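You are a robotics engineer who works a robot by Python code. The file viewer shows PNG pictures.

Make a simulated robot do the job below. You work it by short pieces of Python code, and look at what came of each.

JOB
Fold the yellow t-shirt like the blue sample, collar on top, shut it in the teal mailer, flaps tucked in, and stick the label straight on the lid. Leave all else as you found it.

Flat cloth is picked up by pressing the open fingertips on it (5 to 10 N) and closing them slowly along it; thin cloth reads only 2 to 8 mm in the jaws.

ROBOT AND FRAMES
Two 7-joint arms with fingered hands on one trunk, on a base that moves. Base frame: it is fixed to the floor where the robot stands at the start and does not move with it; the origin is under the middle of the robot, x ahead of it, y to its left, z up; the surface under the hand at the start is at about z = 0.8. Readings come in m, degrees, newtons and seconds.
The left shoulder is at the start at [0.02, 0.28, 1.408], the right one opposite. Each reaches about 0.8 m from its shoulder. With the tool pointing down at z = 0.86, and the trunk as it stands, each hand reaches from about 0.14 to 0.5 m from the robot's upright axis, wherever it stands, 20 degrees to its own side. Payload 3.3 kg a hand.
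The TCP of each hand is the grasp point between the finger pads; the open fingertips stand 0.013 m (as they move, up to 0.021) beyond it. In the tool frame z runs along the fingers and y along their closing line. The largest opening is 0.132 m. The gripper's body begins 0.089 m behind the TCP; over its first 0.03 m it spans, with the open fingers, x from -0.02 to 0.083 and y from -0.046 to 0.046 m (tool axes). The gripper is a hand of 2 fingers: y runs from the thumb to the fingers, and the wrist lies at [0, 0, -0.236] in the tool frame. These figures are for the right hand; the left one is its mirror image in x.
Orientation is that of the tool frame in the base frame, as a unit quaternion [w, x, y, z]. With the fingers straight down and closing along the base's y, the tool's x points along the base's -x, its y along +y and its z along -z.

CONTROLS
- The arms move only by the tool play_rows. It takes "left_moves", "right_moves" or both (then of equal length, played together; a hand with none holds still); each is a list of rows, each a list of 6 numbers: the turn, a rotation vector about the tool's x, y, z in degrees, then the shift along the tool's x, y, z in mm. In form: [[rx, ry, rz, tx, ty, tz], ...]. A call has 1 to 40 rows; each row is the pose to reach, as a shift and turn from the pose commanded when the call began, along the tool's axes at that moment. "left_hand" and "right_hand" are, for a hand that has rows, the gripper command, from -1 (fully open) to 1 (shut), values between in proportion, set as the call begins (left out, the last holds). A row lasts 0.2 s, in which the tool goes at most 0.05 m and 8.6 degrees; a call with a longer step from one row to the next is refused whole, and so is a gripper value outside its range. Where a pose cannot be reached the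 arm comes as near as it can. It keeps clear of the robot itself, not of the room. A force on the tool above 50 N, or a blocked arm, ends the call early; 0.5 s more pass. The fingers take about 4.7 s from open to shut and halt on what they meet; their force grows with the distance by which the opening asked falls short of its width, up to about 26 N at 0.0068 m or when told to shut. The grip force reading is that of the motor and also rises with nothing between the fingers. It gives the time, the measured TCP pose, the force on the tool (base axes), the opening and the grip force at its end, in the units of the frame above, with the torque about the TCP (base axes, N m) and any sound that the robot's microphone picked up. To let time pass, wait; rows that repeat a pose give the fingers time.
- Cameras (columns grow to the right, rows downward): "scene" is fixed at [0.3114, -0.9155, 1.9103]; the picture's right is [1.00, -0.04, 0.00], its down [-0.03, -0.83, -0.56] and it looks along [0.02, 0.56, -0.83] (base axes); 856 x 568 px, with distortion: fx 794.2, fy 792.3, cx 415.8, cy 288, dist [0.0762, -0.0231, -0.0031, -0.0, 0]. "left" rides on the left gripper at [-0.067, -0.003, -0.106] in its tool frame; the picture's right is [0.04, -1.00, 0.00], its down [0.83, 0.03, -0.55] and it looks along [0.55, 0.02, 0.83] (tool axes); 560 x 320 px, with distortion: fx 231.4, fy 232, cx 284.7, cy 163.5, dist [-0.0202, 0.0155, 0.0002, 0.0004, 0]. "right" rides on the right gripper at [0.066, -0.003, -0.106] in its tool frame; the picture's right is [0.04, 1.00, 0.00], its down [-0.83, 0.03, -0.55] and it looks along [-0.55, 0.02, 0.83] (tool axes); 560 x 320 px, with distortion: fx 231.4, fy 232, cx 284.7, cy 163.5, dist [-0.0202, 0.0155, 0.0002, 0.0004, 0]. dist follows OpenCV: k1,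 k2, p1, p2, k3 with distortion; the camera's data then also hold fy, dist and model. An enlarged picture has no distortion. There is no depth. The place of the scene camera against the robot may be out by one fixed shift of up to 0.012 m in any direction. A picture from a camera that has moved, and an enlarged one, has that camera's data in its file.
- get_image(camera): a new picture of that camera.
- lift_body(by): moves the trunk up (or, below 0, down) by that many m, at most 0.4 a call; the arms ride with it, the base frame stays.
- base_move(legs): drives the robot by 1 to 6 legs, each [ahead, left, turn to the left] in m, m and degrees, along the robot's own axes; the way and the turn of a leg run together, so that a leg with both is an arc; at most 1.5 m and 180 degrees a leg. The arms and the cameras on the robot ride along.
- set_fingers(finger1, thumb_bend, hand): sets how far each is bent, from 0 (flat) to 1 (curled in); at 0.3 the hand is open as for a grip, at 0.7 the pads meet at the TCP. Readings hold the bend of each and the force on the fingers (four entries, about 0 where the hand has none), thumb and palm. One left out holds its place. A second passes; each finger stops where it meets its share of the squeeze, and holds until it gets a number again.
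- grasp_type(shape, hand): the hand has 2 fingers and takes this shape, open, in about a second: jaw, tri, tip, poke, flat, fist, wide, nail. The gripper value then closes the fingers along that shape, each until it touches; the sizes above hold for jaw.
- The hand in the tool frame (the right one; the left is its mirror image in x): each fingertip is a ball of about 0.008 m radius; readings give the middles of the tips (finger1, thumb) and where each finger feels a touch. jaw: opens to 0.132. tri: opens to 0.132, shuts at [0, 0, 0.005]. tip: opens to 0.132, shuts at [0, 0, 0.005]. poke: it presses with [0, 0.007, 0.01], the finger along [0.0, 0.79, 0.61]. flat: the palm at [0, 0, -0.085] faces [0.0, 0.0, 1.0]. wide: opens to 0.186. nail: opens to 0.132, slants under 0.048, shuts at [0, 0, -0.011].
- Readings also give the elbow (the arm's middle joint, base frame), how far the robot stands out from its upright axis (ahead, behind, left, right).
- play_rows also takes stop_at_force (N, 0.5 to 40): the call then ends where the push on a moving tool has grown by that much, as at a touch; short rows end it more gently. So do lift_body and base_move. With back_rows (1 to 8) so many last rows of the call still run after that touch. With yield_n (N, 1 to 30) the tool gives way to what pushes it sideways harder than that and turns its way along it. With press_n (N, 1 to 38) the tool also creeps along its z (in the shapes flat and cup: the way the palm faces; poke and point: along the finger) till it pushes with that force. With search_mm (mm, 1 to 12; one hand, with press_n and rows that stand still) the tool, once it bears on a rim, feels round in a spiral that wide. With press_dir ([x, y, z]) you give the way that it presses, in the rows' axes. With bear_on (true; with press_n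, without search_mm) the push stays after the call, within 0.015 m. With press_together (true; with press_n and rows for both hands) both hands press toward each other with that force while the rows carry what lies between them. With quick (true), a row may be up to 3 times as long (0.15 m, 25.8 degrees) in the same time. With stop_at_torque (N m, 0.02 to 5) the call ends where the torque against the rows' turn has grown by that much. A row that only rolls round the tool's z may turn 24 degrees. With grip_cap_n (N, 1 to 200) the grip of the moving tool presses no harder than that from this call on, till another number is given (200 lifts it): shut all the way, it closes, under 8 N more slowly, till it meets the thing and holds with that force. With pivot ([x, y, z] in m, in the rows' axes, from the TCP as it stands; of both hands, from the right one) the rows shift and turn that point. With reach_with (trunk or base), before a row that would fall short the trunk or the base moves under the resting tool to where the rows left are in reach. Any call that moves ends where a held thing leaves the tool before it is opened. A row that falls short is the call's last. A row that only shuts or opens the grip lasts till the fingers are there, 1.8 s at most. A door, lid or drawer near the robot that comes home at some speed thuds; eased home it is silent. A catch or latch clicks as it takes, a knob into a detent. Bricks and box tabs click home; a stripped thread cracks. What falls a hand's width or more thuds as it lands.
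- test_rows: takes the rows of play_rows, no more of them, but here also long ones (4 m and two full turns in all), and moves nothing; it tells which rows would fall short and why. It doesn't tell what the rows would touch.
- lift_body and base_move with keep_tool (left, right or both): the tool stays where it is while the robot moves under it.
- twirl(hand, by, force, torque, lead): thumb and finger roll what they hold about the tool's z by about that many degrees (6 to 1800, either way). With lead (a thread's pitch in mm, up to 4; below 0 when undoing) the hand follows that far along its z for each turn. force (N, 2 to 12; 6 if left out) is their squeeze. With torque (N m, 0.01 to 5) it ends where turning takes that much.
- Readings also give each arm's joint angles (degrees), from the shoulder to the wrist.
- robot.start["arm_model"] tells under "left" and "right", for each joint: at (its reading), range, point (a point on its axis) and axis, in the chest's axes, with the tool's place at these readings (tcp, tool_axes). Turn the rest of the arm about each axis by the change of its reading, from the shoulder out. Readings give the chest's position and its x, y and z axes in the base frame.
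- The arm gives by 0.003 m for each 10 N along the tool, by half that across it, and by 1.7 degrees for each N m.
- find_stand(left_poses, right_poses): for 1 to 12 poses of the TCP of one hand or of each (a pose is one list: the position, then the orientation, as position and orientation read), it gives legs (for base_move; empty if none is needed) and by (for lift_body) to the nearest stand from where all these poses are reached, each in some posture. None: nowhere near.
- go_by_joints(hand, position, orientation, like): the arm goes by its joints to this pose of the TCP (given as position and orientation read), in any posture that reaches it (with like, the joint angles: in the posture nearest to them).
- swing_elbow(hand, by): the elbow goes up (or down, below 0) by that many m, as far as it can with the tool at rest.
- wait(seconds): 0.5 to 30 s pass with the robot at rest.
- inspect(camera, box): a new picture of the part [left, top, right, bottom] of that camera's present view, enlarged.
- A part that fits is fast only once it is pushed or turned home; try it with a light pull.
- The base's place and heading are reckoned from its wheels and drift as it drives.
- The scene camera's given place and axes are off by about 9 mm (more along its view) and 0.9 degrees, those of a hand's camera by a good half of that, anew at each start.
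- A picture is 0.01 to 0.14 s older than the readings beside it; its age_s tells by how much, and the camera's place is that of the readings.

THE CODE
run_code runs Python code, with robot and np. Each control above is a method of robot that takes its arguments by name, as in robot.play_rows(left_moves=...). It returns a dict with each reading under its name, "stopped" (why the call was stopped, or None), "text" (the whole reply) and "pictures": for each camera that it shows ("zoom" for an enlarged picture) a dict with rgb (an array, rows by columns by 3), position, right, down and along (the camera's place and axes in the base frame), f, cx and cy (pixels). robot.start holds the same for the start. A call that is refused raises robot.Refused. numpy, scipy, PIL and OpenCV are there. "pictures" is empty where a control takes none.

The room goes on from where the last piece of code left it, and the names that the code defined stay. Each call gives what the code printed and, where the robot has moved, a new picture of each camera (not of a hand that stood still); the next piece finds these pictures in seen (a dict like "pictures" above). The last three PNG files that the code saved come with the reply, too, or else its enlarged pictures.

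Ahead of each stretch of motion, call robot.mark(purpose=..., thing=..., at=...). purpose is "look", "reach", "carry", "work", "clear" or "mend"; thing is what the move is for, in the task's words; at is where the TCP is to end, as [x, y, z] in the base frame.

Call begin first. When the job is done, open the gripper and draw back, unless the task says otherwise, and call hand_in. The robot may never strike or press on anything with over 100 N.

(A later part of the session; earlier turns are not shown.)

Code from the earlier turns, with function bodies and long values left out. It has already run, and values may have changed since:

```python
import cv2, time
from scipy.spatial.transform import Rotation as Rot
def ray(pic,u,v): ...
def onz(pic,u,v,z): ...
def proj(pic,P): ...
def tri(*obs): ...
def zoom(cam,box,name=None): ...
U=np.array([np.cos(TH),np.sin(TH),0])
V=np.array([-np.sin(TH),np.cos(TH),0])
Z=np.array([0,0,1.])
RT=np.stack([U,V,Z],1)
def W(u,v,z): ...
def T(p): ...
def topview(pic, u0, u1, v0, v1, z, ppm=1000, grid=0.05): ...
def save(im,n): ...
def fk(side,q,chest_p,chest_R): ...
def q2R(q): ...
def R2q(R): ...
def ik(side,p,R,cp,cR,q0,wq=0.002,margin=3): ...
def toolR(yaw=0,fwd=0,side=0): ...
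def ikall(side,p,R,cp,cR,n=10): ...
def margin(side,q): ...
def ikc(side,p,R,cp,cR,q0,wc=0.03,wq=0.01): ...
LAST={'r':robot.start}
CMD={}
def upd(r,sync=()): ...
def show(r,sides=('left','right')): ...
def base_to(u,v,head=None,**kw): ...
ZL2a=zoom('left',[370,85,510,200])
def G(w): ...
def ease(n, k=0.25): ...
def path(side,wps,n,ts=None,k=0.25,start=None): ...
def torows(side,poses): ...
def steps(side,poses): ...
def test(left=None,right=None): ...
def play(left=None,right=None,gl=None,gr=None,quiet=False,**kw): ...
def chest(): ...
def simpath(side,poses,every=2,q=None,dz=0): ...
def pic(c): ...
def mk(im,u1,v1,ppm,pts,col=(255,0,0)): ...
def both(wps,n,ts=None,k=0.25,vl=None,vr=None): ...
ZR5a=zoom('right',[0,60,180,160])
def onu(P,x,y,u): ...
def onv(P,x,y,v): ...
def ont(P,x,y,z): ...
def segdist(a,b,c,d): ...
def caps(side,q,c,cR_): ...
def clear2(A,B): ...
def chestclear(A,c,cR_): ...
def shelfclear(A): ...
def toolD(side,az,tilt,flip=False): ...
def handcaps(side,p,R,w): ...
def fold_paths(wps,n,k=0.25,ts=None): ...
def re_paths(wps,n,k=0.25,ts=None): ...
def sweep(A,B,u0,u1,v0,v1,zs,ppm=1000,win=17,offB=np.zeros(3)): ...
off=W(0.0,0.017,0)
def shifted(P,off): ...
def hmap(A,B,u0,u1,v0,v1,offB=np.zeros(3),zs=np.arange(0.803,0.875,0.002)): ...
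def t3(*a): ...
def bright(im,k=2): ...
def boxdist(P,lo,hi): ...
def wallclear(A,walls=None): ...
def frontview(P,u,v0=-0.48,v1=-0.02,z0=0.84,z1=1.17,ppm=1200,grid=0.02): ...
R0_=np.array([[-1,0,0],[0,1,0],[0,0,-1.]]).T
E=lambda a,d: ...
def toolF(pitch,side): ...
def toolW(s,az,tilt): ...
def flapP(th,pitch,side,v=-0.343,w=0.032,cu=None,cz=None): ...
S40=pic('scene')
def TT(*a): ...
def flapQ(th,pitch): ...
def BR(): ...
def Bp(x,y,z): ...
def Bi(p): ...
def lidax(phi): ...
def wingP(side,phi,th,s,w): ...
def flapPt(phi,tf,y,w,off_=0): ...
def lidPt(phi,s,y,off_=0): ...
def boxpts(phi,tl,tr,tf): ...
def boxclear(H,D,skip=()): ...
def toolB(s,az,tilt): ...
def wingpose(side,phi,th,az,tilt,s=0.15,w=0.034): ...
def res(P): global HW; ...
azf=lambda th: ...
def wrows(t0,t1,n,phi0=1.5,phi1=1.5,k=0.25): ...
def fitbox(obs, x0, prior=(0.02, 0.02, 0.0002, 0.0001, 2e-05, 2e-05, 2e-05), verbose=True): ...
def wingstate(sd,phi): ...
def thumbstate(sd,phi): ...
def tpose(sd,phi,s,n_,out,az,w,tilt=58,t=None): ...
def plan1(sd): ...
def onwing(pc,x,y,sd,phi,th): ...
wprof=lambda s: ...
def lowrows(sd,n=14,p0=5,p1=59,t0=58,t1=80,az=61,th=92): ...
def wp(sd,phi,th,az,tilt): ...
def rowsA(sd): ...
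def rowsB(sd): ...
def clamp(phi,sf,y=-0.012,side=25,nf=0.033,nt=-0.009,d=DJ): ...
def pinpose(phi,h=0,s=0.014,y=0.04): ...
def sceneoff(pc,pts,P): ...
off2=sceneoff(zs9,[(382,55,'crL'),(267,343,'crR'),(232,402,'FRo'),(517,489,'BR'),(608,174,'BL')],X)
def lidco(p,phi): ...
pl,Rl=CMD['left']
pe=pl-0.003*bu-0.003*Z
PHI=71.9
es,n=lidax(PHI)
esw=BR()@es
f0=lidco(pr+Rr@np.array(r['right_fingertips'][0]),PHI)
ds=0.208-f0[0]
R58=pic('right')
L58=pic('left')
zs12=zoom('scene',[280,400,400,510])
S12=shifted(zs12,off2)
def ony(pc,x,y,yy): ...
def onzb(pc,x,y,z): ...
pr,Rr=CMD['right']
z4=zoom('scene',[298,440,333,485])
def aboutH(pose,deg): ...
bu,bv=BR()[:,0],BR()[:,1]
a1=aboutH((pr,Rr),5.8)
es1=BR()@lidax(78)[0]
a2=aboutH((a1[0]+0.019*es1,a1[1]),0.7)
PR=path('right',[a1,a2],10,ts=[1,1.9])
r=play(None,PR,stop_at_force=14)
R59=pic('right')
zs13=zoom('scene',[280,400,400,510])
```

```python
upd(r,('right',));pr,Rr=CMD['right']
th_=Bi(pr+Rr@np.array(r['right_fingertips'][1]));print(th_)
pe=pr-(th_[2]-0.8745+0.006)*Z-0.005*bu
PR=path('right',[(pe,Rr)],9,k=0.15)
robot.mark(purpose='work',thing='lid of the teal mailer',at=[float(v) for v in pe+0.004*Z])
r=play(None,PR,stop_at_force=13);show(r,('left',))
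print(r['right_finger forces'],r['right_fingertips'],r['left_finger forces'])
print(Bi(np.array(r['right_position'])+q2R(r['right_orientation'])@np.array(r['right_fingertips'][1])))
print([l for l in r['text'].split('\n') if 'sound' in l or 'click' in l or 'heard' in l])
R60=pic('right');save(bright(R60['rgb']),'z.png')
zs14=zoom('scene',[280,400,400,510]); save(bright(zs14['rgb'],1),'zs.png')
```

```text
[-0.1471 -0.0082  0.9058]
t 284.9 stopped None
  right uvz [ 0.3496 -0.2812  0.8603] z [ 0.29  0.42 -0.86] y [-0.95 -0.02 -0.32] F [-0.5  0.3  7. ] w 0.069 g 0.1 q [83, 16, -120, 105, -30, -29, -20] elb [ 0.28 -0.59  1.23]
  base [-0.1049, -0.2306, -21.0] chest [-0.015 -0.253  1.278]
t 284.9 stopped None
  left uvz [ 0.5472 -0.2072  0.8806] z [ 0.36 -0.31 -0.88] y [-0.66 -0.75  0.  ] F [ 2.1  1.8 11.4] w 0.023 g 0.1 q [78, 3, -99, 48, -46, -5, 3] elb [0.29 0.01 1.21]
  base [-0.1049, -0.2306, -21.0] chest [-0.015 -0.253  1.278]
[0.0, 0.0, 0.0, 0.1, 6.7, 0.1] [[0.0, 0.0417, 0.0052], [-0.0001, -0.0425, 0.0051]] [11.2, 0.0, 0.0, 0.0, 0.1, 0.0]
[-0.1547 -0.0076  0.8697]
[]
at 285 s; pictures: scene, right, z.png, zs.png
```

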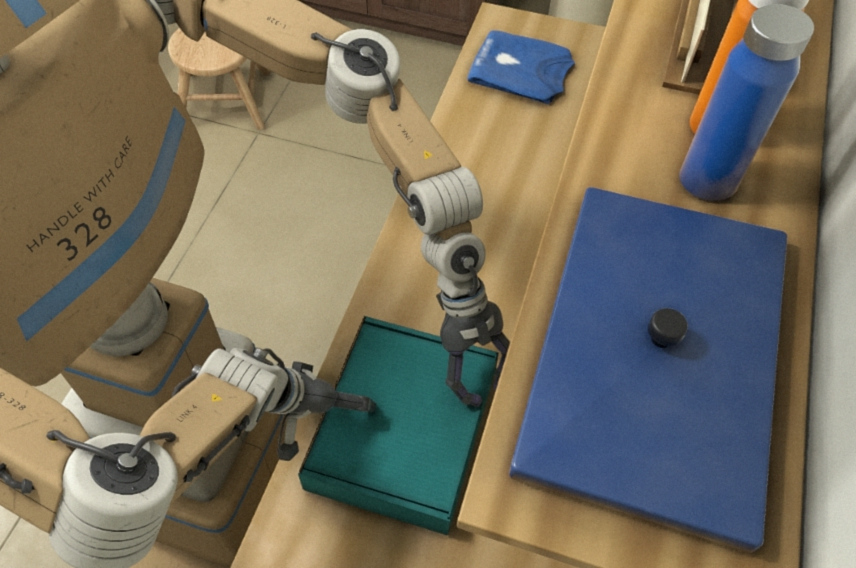

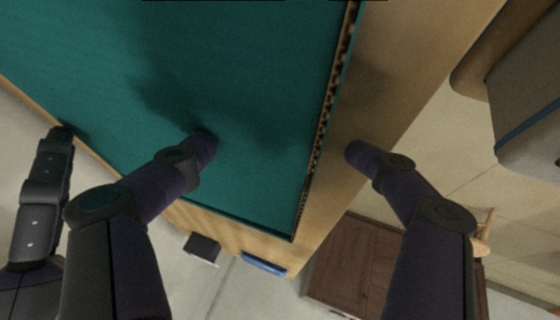

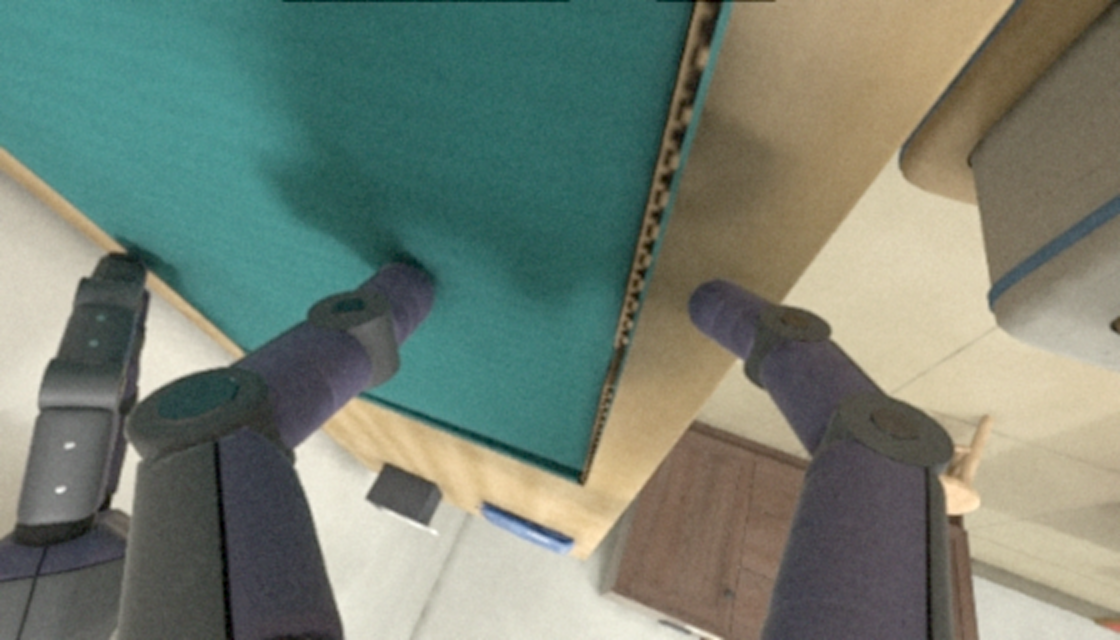

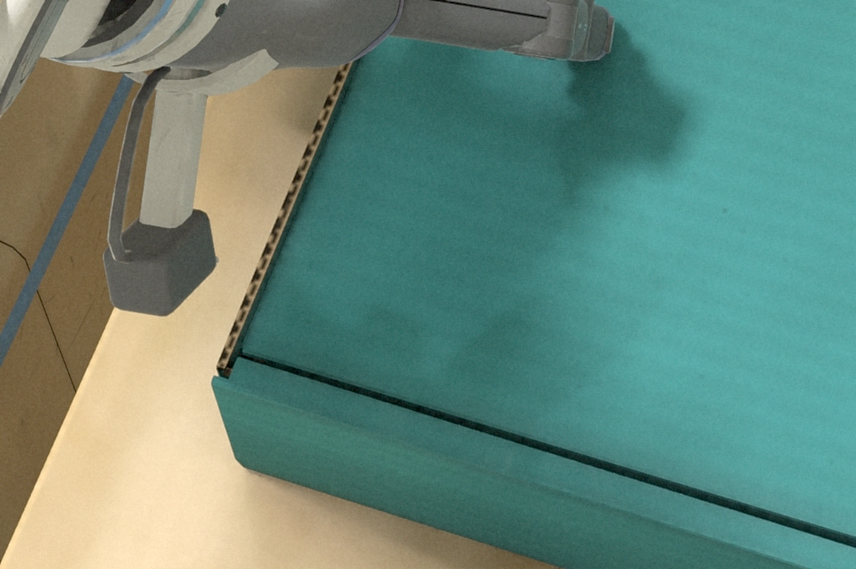

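```python
upd(r,('left','right'));pr,Rr=CMD['right'];pl,Rl=CMD['left']
eR=(pr+W(-0.005,-0.05,0.085),toolF(12,25));eL=(pl+W(-0.04,0.06,0.075),toolB('left',50,34))
PR=path('right',[(pr+0.02*Z-0.002*U,Rr),eR],8,ts=[1,2.4]);PL=path('left',[(pl+0.02*Z,Rl),eL],8,ts=[1,2.4])
robot.mark(purpose='clear',thing='teal mailer',at=[float(v) for v in eR[0]])
r=play(PL,PR)
R61=pic('right');L61=pic('left');save(np.vstack([bright(L61['rgb']),bright(R61['rgb'])]),'z.png')
zs15=zoom('scene',[280,300,520,550]); save(bright(zs15['rgb'],1),'zs.png')
```

```text
t 287.8 stopped None
  left uvz [ 0.5056 -0.1482  0.9501] z [ 0.42 -0.36 -0.83] y [-0.64 -0.77  0.  ] F [ 0.2 -0.2  0.2] w 0.023 g 0.0 q [81, 28, -92, 89, -50, -18, 14] elb [0.27 0.13 1.23]
  right uvz [ 0.3447 -0.3312  0.943 ] z [ 0.19  0.42 -0.89] y [-0.98 -0.   -0.21] F [-0.3  0.2  0.6] w 0.0686 g 0.1 q [97, 27, -115, 117, -41, -14, -10] elb [ 0.27 -0.64  1.3 ]
  base [-0.1049, -0.2306, -21.0] chest [-0.013 -0.253  1.278]
at 288 s; pictures: scene, right, left, z.png, zs.png
```

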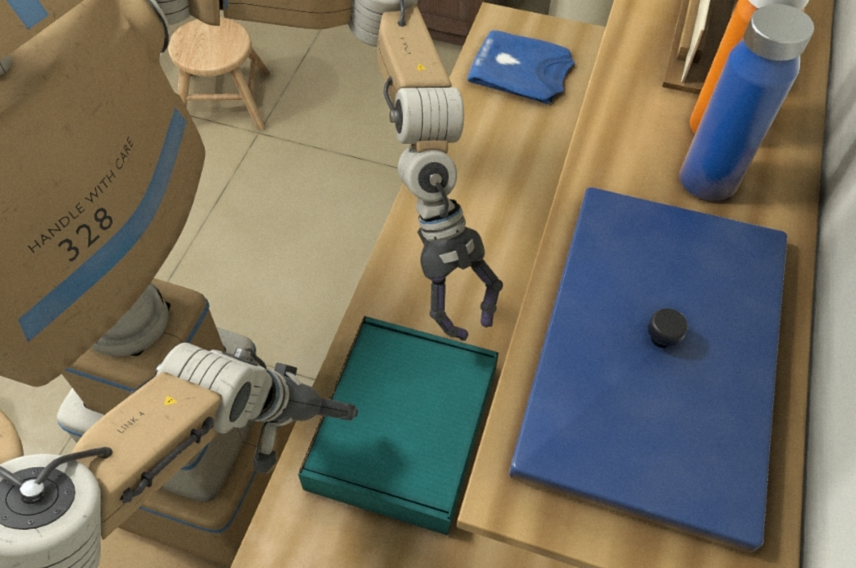

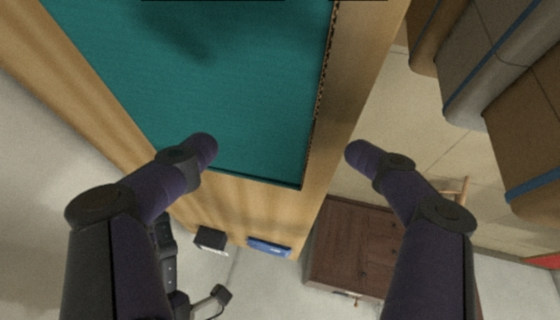

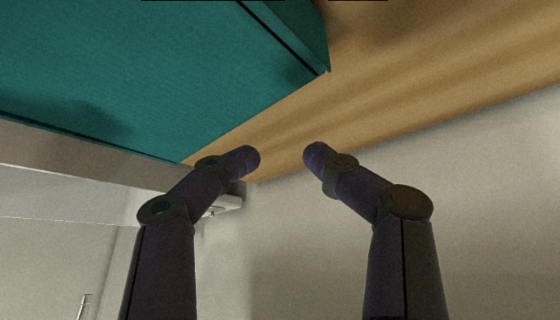

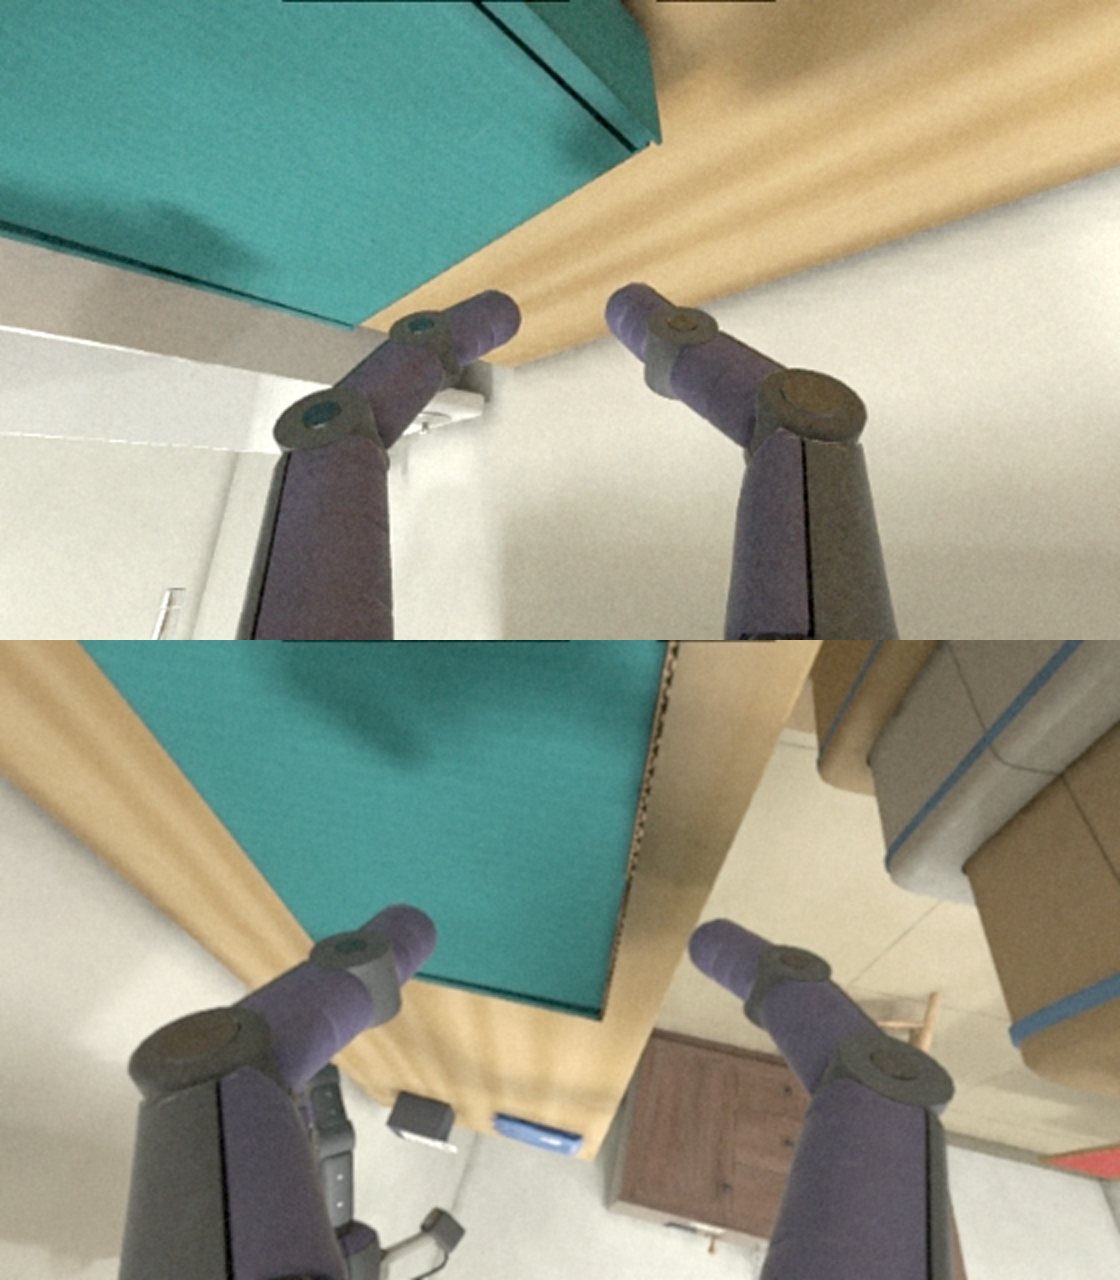

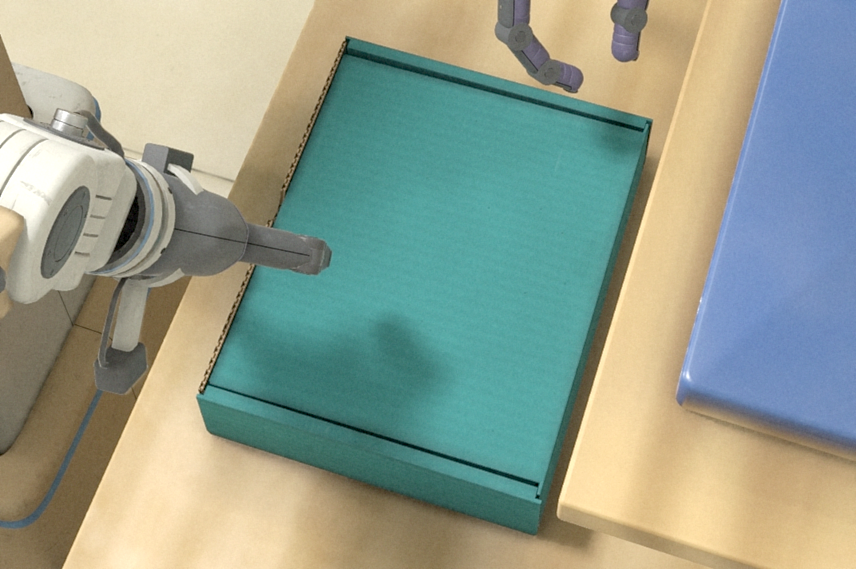

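```python
C=W(0.63,0.575,0.87)
def crop(P,half=0.1,sz=560):
    c=proj(P,C[None])[0];d=(C-np.array(P['position']))@np.array(P['along']);h=half*P['f']/d
    M=np.array([[sz/2/h,0,sz/2-c[0]*sz/2/h],[0,sz/2/h,sz/2-c[1]*sz/2/h]])
    return cv2.warpAffine(P['rgb'],M,(sz,sz),flags=cv2.INTER_CUBIC),M
names=['ZL2a','ZL2b','ZL2c','ZR5a','ZR40','ZR54','ZR52','R21','L1']
ims=[];MM={}
for n_ in names:
    P=globals()[n_];im,MM[n_]=crop(P,0.11,400);im=im.copy();cv2.putText(im,n_,(3,16),0,0.6,(255,0,0),2);ims.append(im);print(n_,T(P['position']).round(3))
save(np.vstack([np.hstack(ims[i:i+3]) for i in(0,3,6)]),'all.png')
save(cv2.resize(ZL2a['rgb'],None,fx=2,fy=2,interpolation=cv2.INTER_CUBIC),'z.png')
```

```text
ZL2a [0.304 0.453 1.114]
ZL2b [0.304 0.453 1.114]
ZL2c [0.304 0.453 1.114]
ZR5a [ 0.335 -0.022  1.134]
ZR40 [ 0.556 -0.515  1.151]
ZR54 [ 0.339 -0.446  0.939]
ZR52 [ 0.381 -0.512  0.997]
R21 [0.374 0.174 0.938]
L1 [0.173 0.292 1.114]
at 288 s; pictures: all.png, z.png
```

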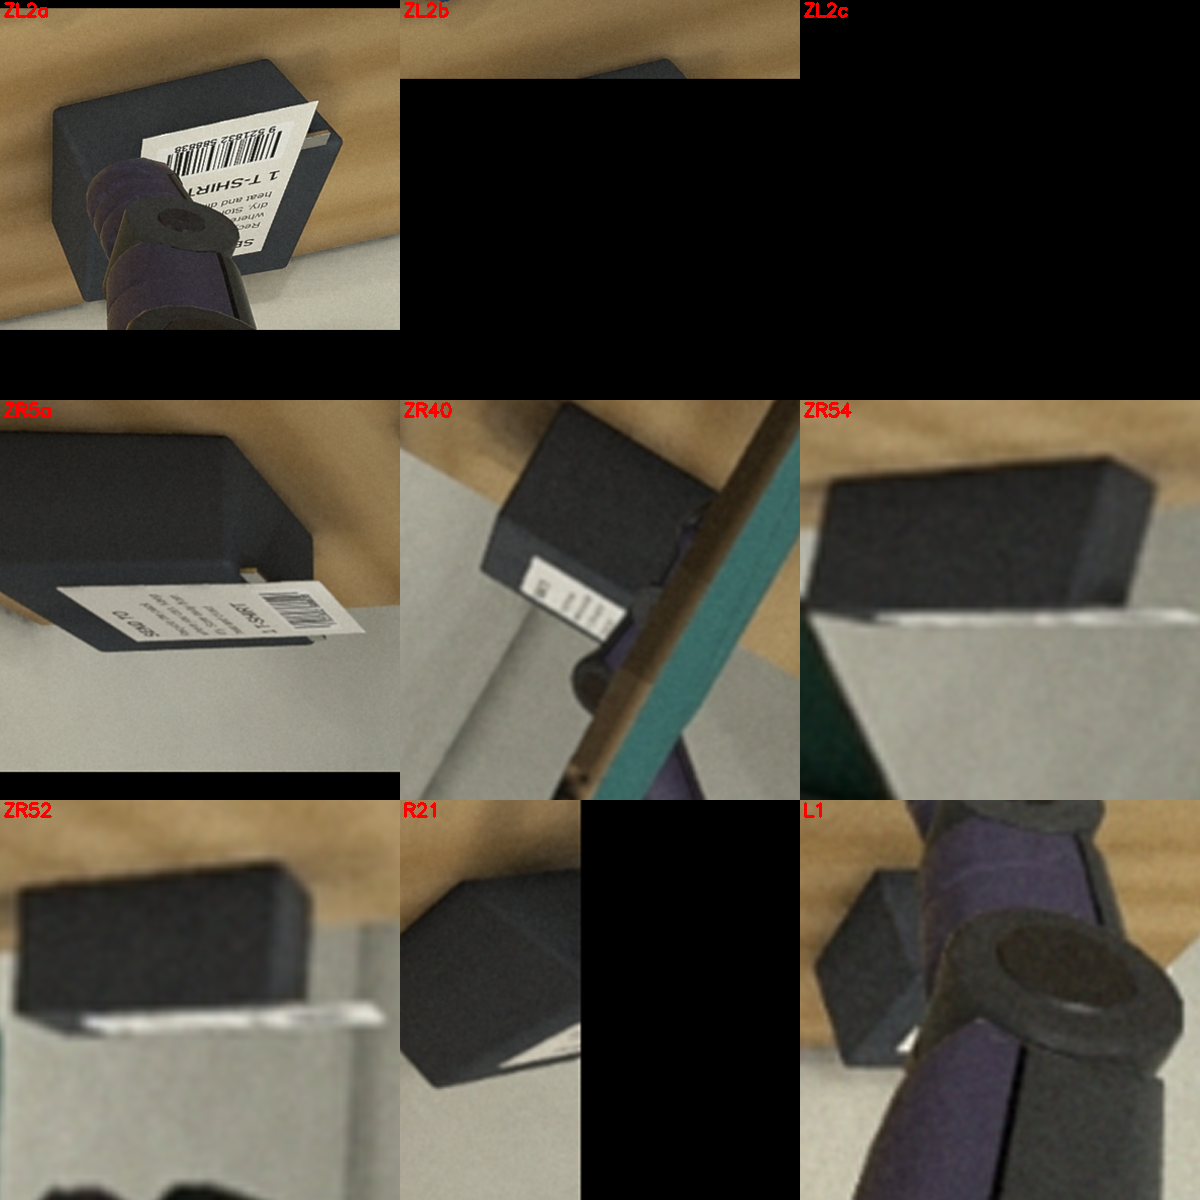

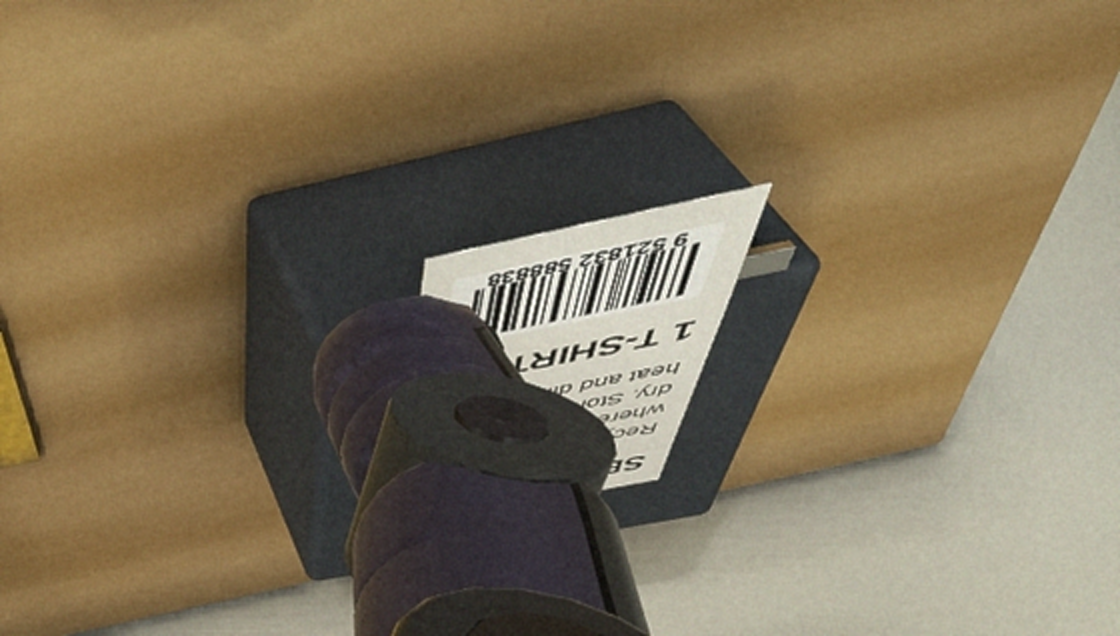

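```python
def unc(n_,x,y): M=MM[n_];return ((x-M[0,2])/M[0,0],(y-M[1,2])/M[1,1])
print('near-left',TT((ZL2a,771/2,183/2),(ZR5a,*unc('ZR5a',365,232))))
print('near-right',TT((ZL2a,425/2,258/2),(ZR5a,*unc('ZR5a',318,181))))
print('far-left',TT((ZL2a,659/2,481/2),(ZR5a,*unc('ZR5a',117,242))))
print('bar left',TT((ZL2a,793/2,243/2),(ZR5a,*unc('ZR5a',326,237))))
print('block front-left top',TT((ZL2a,819/2,265/2),(ZR5a,*unc('ZR5a',312,243))))
for z in(0.87,0.88,0.89): print(z,[ont(ZL2a,x/2,y/2,z).round(3) for x,y in[(771,183),(425,258),(659,481)]],ont(ZR5a,*unc('ZR5a',57,187),z).round(3))
print('block base',ont(ZL2a,250/2,198/2,0.8),ont(ZL2a,672/2,100/2,0.8),ont(ZL2a,246/2,420/2,0.8))
save(cv2.resize(ZR5a['rgb'],None,fx=2,fy=2,interpolation=cv2.INTER_CUBIC),'z.png')
```

```text
near-left (array([0.5646, 0.6143, 0.8797]), [0.0007, 0.0007])
near-right (array([0.5597, 0.5416, 0.8783]), [0.0007, 0.0007])
far-left (array([0.6875, 0.61  , 0.8758]), [0.0013, 0.0013])
bar left (array([0.5895, 0.6243, 0.8775]), [0.001, 0.001])
block front-left top (array([0.5999, 0.6317, 0.8778]), [0.0009, 0.0009])
0.87 [array([0.576, 0.621, 0.87 ]), array([0.57 , 0.545, 0.87 ]), array([0.694, 0.613, 0.87 ])] [0.68  0.549 0.87 ]
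0.88 [array([0.565, 0.615, 0.88 ]), array([0.559, 0.541, 0.88 ]), array([0.678, 0.606, 0.88 ])] [0.667 0.527 0.88 ]
0.89 [array([0.554, 0.608, 0.89 ]), array([0.548, 0.537, 0.89 ]), array([0.663, 0.6  , 0.89 ])] [0.654 0.505 0.89 ]
block base [0.5985 0.5205 0.8   ] [0.6085 0.6366 0.8   ] [0.7055 0.5112 0.8   ]
at 288 s; pictures: z.png
```

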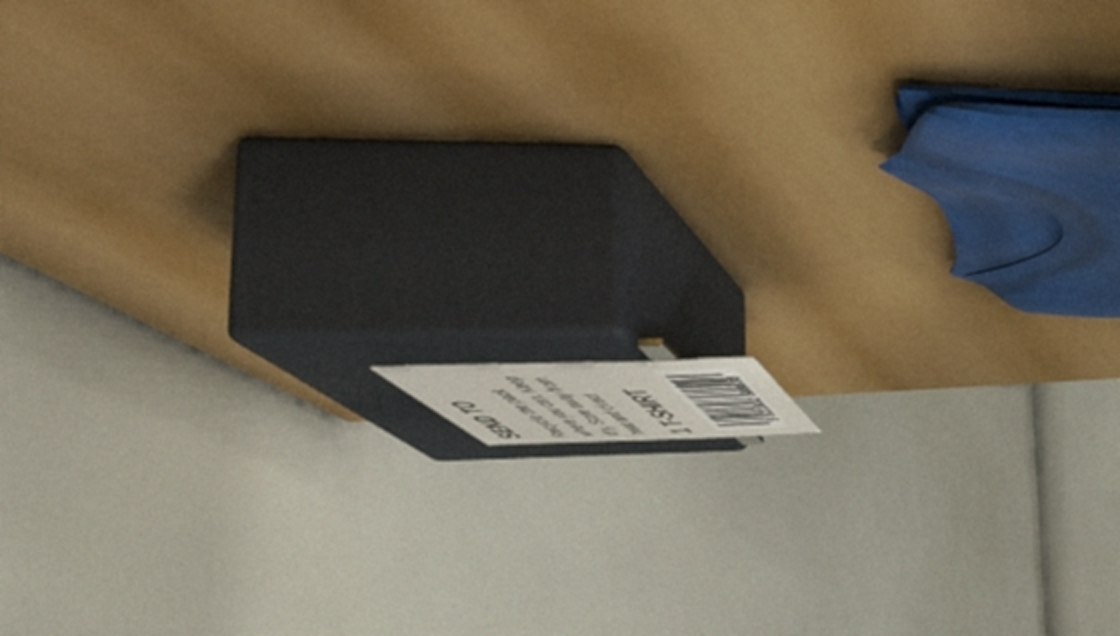

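```python
LAB=dict(u=0.562,v=0.578,z=0.879,yaw=-4.3)
def toolFL(pitch,side,yaw=0): return RT@E('z',yaw)@E('y',-pitch)@E('x',-side)@E('z',90)@R0_
def labpose(back,pitch,side,dz=0,inset=0.012):
    R=toolFL(pitch,side,LAB['yaw']);d=RT@E('z',LAB['yaw'])@np.array([1,0,0])
    return W(LAB['u'],LAB['v'],LAB['z']+dz)+(inset-back)*d-0.005*R[:,2],R
c,cR=chest();q0=np.array(LAST['r']['left_joint angles'],float)
OBS={'sample':((0.31,0.48,0.8),(0.49,0.66,0.828)),'collar':((0.49,0.5,0.8),(0.518,0.64,0.82)),'table':((0.28,-0.5,0.7),(0.84,0.74,0.8)),'block':((0.598,0.515,0.8),(0.71,0.635,0.878))}
for side in(0,15,25):
  for ub,vb in((-0.015,0.15),(-0.015,0.25),(0.03,0.25),(-0.015,0.33)):
    cc=c+(ub-T(c)[0])*U+(vb-T(c)[1])*V;q=q0
    st=(CMD['left'][0]+cc-c,CMD['left'][1])
    P=path('left',[labpose(0.07,60,side,0.03),labpose(0,60,side)],14,start=st)
    for p,R in P: q,e,a=ikc('left',p,R,cc,cR,q)
    print(side,ub,vb,q.round().astype(int),'err %.3f %.1f'%(e,a),'elb',T(fk('left',q,cc,cR)[2][3]).round(2),wallclear(handcaps('left',p,R,0.028),OBS),'chest %.3f'%chestclear(caps('left',q,cc,cR),cc,cR)[0])
print('place')
for side in(0,15,25):
  for ub,vb in((-0.015,-0.27),(-0.07,-0.27),(-0.015,-0.4),(-0.07,-0.37)):
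    cc=c+(ub-T(c)[0])*U+(vb-T(c)[1])*V;q=np.array([55,40,-90,95,10,-10,-70.])
    for pit in(60,45):
        R=toolFL(pit,side,0.4);q,e,a=ikc('left',W(0.395,-0.27,0.905),R,cc,cR,q)
        print(side,ub,vb,pit,q.round().astype(int),'err %.3f %.1f'%(e,a),'elb',T(fk('left',q,cc,cR)[2][3]).round(2),'chest %.3f'%chestclear(caps('left',q,cc,cR),cc,cR)[0])
print('stool',ont(shifted(S40,off),212,45,0.45))
```

```text
0 -0.015 0.15 [  62   54 -109   73   15  -17  -86] err 0.000 0.0 elb [0.17 0.65 1.18] (0.0143, 'f3', 'sample') chest 0.284
0 -0.015 0.25 [  66   45 -115   82   16  -34  -84] err 0.000 0.0 elb [0.2  0.72 1.17] (0.0143, 'f3', 'sample') chest 0.237
0 0.03 0.25 [  61   51 -113   93   23  -38  -93] err 0.000 0.0 elb [0.22 0.74 1.17] (0.0143, 'f3', 'sample') chest 0.208
0 -0.015 0.33 [  68   35 -116   83   13  -45  -80] err 0.000 0.0 elb [0.23 0.76 1.17] (0.0143, 'f3', 'sample') chest 0.198
15 -0.015 0.15 [  59   53 -105   57   16   13  -84] err 0.000 0.0 elb [0.17 0.65 1.17] (0.0148, 'f3', 'sample') chest 0.282
15 -0.015 0.25 [  61   49 -107   73   15   -6  -87] err 0.000 0.0 elb [0.19 0.73 1.17] (0.0148, 'f3', 'sample') chest 0.268
15 0.03 0.25 [  59   56 -108   85   19  -11  -91] err 0.000 0.0 elb [0.2  0.76 1.17] (0.0148, 'f3', 'sample') chest 0.257
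15 -0.015 0.33 [  64   42 -112   78   16  -19  -85] err 0.000 0.0 elb [0.21 0.78 1.16] (0.0148, 'f3', 'sample') chest 0.232
25 -0.015 0.15 [ 54  46 -98  35  16  37 -83] err 0.000 0.0 elb [0.18 0.62 1.14] (0.0149, 't1', 'block') chest 0.257
25 -0.015 0.25 [  59   48 -104   61   15   14  -85] err 0.000 0.0 elb [0.19 0.73 1.16] (0.0149, 't1', 'block') chest 0.266
25 0.03 0.25 [  57   56 -106   75   18    8  -89] err 0.000 0.0 elb [0.2  0.76 1.17] (0.0149, 't1', 'block') chest 0.284
25 -0.015 0.33 [  61   43 -107   70   15    0  -86] err 0.000 0.0 elb [0.21 0.79 1.16] (0.0149, 't1', 'block') chest 0.247
place
0 -0.015 -0.27 60 [  60   -2 -114   94    1  -97  -66] err 0.000 0.0 elb [ 0.25 -0.02  1.12] chest 0.014
0 -0.015 -0.27 45 [ 45   3 -86  96  -5 -94 -89] err 0.000 0.0 elb [ 0.21 -0.    1.07] chest 0.048
0 -0.07 -0.27 60 [  60   -1 -110   85    4  -87  -74] err 0.000 0.0 elb [ 0.19 -0.02  1.12] chest 0.069
0 -0.07 -0.27 45 [ 46   1 -78  86  -8 -86 -93] err 0.000 0.0 elb [ 0.16 -0.01  1.08] chest 0.066
0 -0.015 -0.4 60 [  25   19  -91  107   83  -53 -171] err 0.010 3.9 elb [ 0.12 -0.05  1.02] chest -0.033
0 -0.015 -0.4 45 [  56   22 -113  114   62  -91 -130] err 0.000 0.0 elb [ 0.23 -0.03  1.11] chest 0.020
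0 -0.07 -0.37 60 [  67   14 -125  101   29  -86  -85] err 0.000 0.0 elb [ 0.21 -0.04  1.15] chest 0.066
0 -0.07 -0.37 45 [  40   19  -76  103   12  -84 -115] err 0.000 0.0 elb [ 0.13 -0.02  1.06] chest 0.074
15 -0.015 -0.27 60 [  72    1 -135  102   27  -83  -71] err 0.000 0.0 elb [ 0.27 -0.    1.16] chest 0.020
15 -0.015 -0.27 45 [ 44  15 -85 106  -3 -77 -91] err 0.000 0.0 elb [0.21 0.06 1.07] chest 0.054
15 -0.07 -0.27 60 [  47   10 -103   91   44  -63 -121] err 0.000 0.0 elb [0.16 0.04 1.07] chest 0.043
15 -0.07 -0.27 45 [  33    9  -66   96    6  -69 -120] err 0.000 0.0 elb [0.12 0.03 1.04] chest 0.051
15 -0.015 -0.4 60 [  31   34  -96  116   60  -51 -147] err 0.000 0.0 elb [0.13 0.02 1.05] chest 0.006
15 -0.015 -0.4 45 [  26   37  -63  121   -7  -67 -105] err 0.000 0.0 elb [0.12 0.04 1.06] chest 0.056
15 -0.07 -0.37 60 [  51   29 -108  105   44  -58 -117] err 0.000 0.0 elb [0.15 0.03 1.1 ] chest 0.054
15 -0.07 -0.37 45 [ 48  31 -77 108 -24 -61 -76] err 0.000 0.0 elb [0.15 0.04 1.1 ] chest 0.109
25 -0.015 -0.27 60 [  45   17 -109  103   52  -55 -127] err 0.000 0.0 elb [0.2  0.07 1.07] chest 0.000
25 -0.015 -0.27 45 [  33   20  -73  109   -1  -62 -106] err 0.000 0.0 elb [0.16 0.09 1.04] chest 0.047
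25 -0.07 -0.27 60 [  54   18 -109   95   31  -52 -103] err 0.000 0.0 elb [0.17 0.07 1.1 ] chest 0.065
25 -0.07 -0.27 45 [ 51  20 -83  98 -16 -53 -79] err 0.000 0.0 elb [0.17 0.08 1.1 ] chest 0.110
25 -0.015 -0.4 60 [  38   44 -100  116   41  -40 -124] err 0.000 0.0 elb [0.14 0.06 1.09] chest 0.050
25 -0.015 -0.4 45 [ 51  48 -93 120  -2 -48 -84] err 0.000 0.0 elb [0.17 0.08 1.14] chest 0.079
25 -0.07 -0.37 60 [  49   37 -102  106   29  -42 -109] err 0.000 0.0 elb [0.13 0.06 1.11] chest 0.084
25 -0.07 -0.37 45 [ 58  38 -92 108 -12 -44 -75] err 0.000 0.0 elb [0.16 0.07 1.14] chest 0.122
stool [-0.4841  0.8056  0.45  ]
at 288 s; pictures: none, as the robot has not moved
```

```python
SD=22
pre=labpose(0.06,60,SD,0.022)
robot.mark(purpose='reach',thing='label',at=[float(v) for v in pre[0]])
r=base_to(-0.015,0.23)
PL=path('left',[(W(0.49,0.47,0.955),toolFL(42,24,0)),pre],14)
test(PL,None)
print([wallclear(handcaps('left',p,R,0.028),OBS)[0] for p,R in PL])
q=simpath('left',PL,4)
```

```text
leg [0.0004, 0.4827, 0.5651]
t 290.7 stopped None
  left uvz [0.5095 0.3342 0.9502] z [ 0.43 -0.36 -0.83] y [-0.64 -0.77  0.  ] F [ 0.3 -0.3  0.3] w 0.023 g 0.0 q [81, 28, -92, 89, -50, -18, 14] elb [0.27 0.62 1.23]
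  right uvz [0.3499 0.1514 0.9422] z [ 0.18  0.42 -0.89] y [-0.98 -0.   -0.2 ] F [-0.3  0.3  0.8] w 0.0686 g 0.0 q [97, 27, -115, 116, -41, -14, -10] elb [ 0.28 -0.16  1.3 ]
  base [0.0675, 0.2206, -20.8] chest [-0.009  0.227  1.278]
L steps (np.float64(0.0412), np.float64(7.4))
every row is in reach
left fingertips at the last pose, as now bent (base frame): [[0.676, 0.37, 0.884], [0.694, 0.362, 0.918]]
[0.137, 0.1368, 0.1362, 0.1352, 0.1341, 0.1328, 0.1293, 0.1134, 0.1014, 0.0946, 0.0786, 0.0568, 0.0393, 0.0307]
   3 [0.505 0.356 0.953] [ 83  32 -97  96 -44 -23  -5] err 0.000 0.0 elb [0.27 0.64 1.24] j5 [0.38 0.48 1.2 ]
   7 [0.494 0.429 0.955] [  83   49 -105  106  -27  -24  -44] err 0.000 0.0 elb [0.22 0.71 1.24] j5 [0.34 0.57 1.17]
   11 [0.502 0.545 0.924] [  70   64 -111   97    8   -7  -86] err 0.000 0.0 elb [0.15 0.76 1.21] j5 [0.28 0.68 1.09]
   13 [0.51  0.584 0.903] [  63   63 -112   85   19    3  -89] err 0.000 0.0 elb [0.14 0.76 1.19] j5 [0.27 0.71 1.05]
at 291 s; pictures: scene, right, left
```

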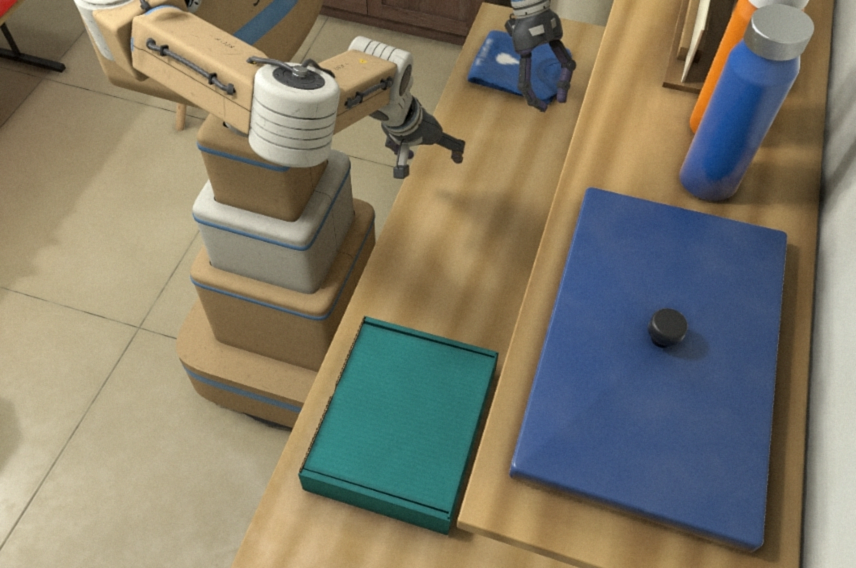

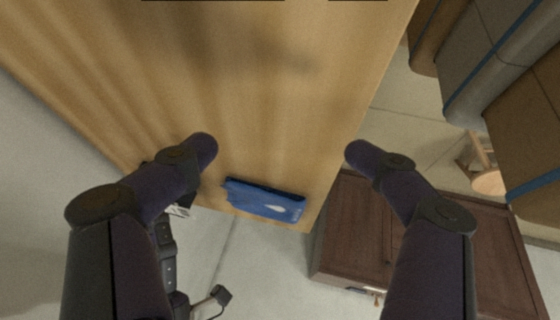

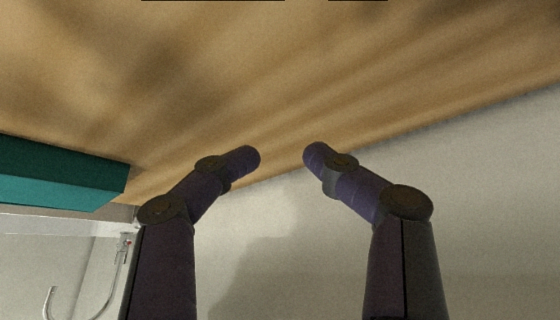

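```python
pre=labpose(0.058,60,SD,0.036)
PL=path('left',[(W(0.49,0.47,0.958),toolFL(42,24,0)),pre],14)
robot.mark(purpose='reach',thing='label',at=[float(v) for v in pre[0]])
r=play(PL,None,gl=G(0.028))
L62=pic('left');save(bright(L62['rgb']),'l.png')
c_=proj(L62,W(0.6,0.578,0.879)[None])[0];print(c_,T(L62['position']))
ZL62=zoom('left',[int(max(0,c_[0]-110)),int(max(0,c_[1]-80)),int(min(560,c_[0]+110)),int(min(320,c_[1]+80))]);save(cv2.resize(ZL62['rgb'],None,fx=2,fy=2,interpolation=cv2.INTER_CUBIC),'z.png')
```

```text
t 294.0 stopped None
  left uvz [0.5115 0.585  0.9173] z [ 0.77 -0.44 -0.46] y [-0.5   0.03 -0.87] F [0. 0. 0.] w 0.0265 g 0.0 q [64, 65, -109, 88, 16, 3, -90] elb [0.14 0.76 1.2 ]
  base [0.0674, 0.2204, -20.8] chest [-0.01   0.23   1.277]
[297.9306  55.7091] [0.4577 0.69   0.9553]
at 294 s; pictures: scene, left, l.png, z.png
```

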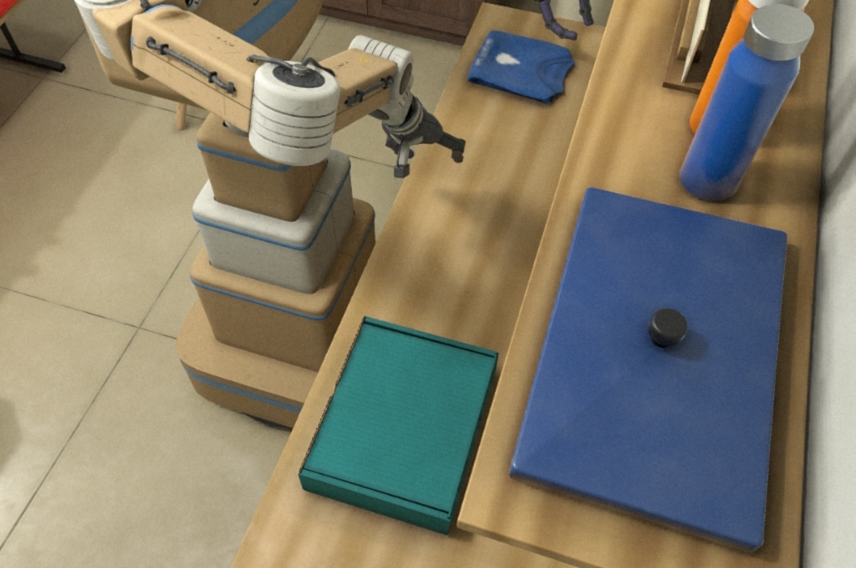

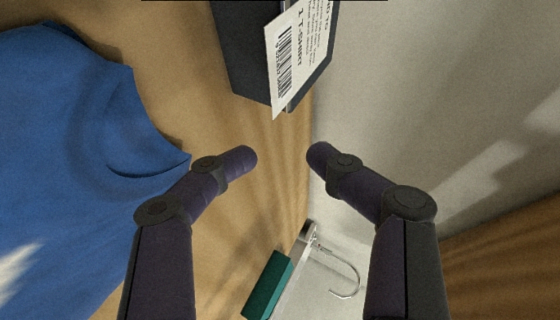

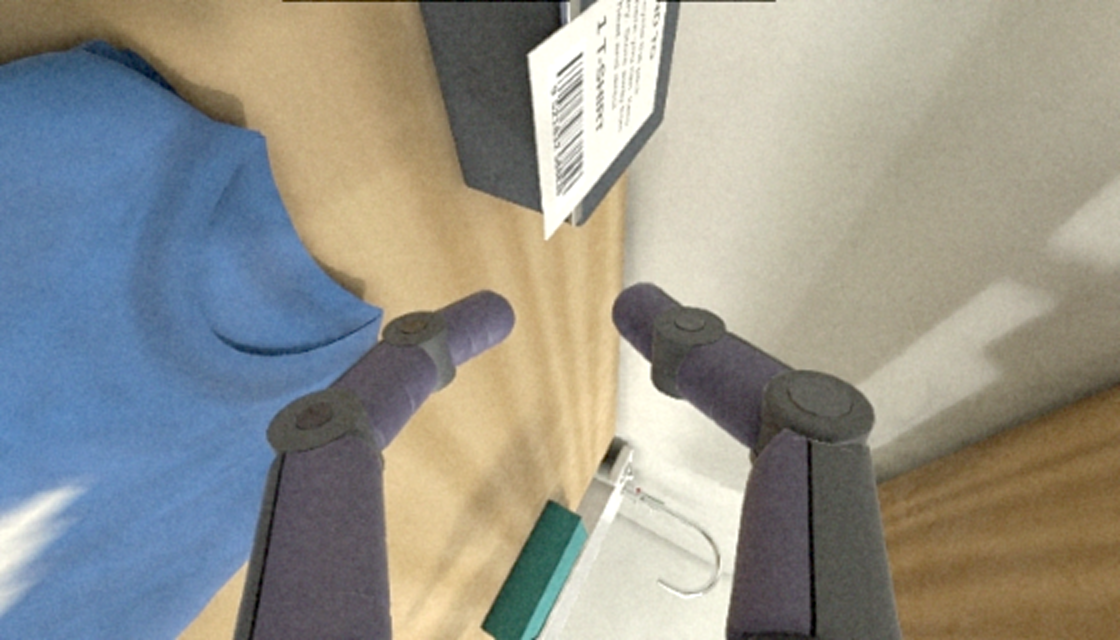

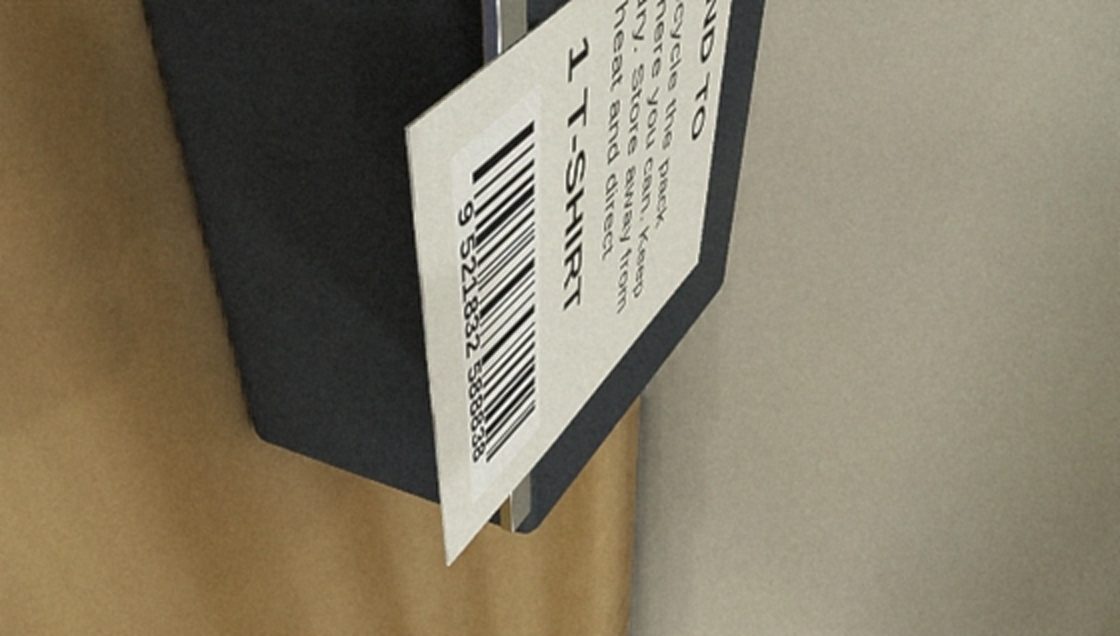

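```python
for z in(0.876,0.879,0.882):
    a_,b_,c_=[ont(ZL62,x/2,y/2,z) for x,y in[(407,127),(449,566),(699,264)]]
    print(z,a_.round(4),b_.round(4),c_.round(4),'w %.4f L %.4f'%(np.linalg.norm(a_-b_),np.linalg.norm(c_-b_)),'yaw long %.1f short %.1f'%(np.degrees(np.arctan2((c_-b_)[1],(c_-b_)[0])),np.degrees(np.arctan2((a_-b_)[1],(a_-b_)[0]))-90))
    print('    bar front',ont(ZL62,511/2,530/2,z-0.0007).round(4),ont(ZL62,499/2,20/2,z-0.0007).round(4))
print('block base corner',ont(ZL62,258/2,438/2,0.8))
print('collar tips',ont(L62,383/2,311/2,0.812),ont(L62,262/2,133/2,0.812))
```

```text
0.876 [0.5662 0.6171 0.876 ] [0.5596 0.5442 0.876 ] [0.6701 0.532  0.876 ] w 0.0732 L 0.1112 yaw long -6.3 short -5.2
    bar front [0.5819 0.5311 0.8753] [0.5906 0.6179 0.8753]
0.879 [0.5621 0.6198 0.879 ] [0.5558 0.5497 0.879 ] [0.6621 0.538  0.879 ] w 0.0705 L 0.1070 yaw long -6.3 short -5.2
    bar front [0.5772 0.537  0.8783] [0.5856 0.6206 0.8783]
0.882 [0.558  0.6226 0.882 ] [0.5519 0.5552 0.882 ] [0.6541 0.544  0.882 ] w 0.0677 L 0.1028 yaw long -6.3 short -5.2
    bar front [0.5726 0.543  0.8813] [0.5806 0.6233 0.8813]
block base corner [0.5941 0.5153 0.8   ]
collar tips [0.5102 0.5147 0.812 ] [0.5145 0.6078 0.812 ]
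at 294 s; pictures: none, as the robot has not moved
```

```python
LAB.update(u=0.5625,v=0.5813,z=0.8765,yaw=-5.5)
upd(LAST['r'],('left',))
g=labpose(0,60,SD,0,inset=0.016)
PL=path('left',[labpose(0.026,60,SD,0.009,inset=0.016),g],8)
print([wallclear(handcaps('left',p,R,0.026),OBS)[0] for p,R in PL])
robot.mark(purpose='reach',thing='label',at=[float(v) for v in g[0]])
r=play(PL,None,gl=G(0.022))
ZL63=zoom('left',[170,30,400,230]);save(cv2.resize(ZL63['rgb'],None,fx=2,fy=2,interpolation=cv2.INTER_CUBIC),'z.png')
print(r['left_finger forces'],[T(np.array(r['left_position'])+q2R(r['left_orientation'])@np.array(t)) for t in r['left_fingertips']])
```

```text
[0.0414, 0.0341, 0.0266, 0.0202, 0.015, 0.0125, 0.0134, 0.01]
t 296.8 stopped None
  left uvz [0.5753 0.5815 0.8792] z [ 0.77 -0.44 -0.46] y [-0.5   0.05 -0.87] F [-0.1 -0.   0.2] w 0.0215 g 0.0 q [60, 49, -106, 61, 16, 14, -85] elb [0.18 0.71 1.16]
  base [0.0674, 0.2204, -20.8] chest [-0.009  0.23   1.277]
[0.1, 0.0, 0.0, 0.0, 0.0, 0.0] [array([0.5693, 0.5804, 0.8613]), array([0.5894, 0.578 , 0.894 ])]
at 297 s; pictures: scene, left, z.png
```

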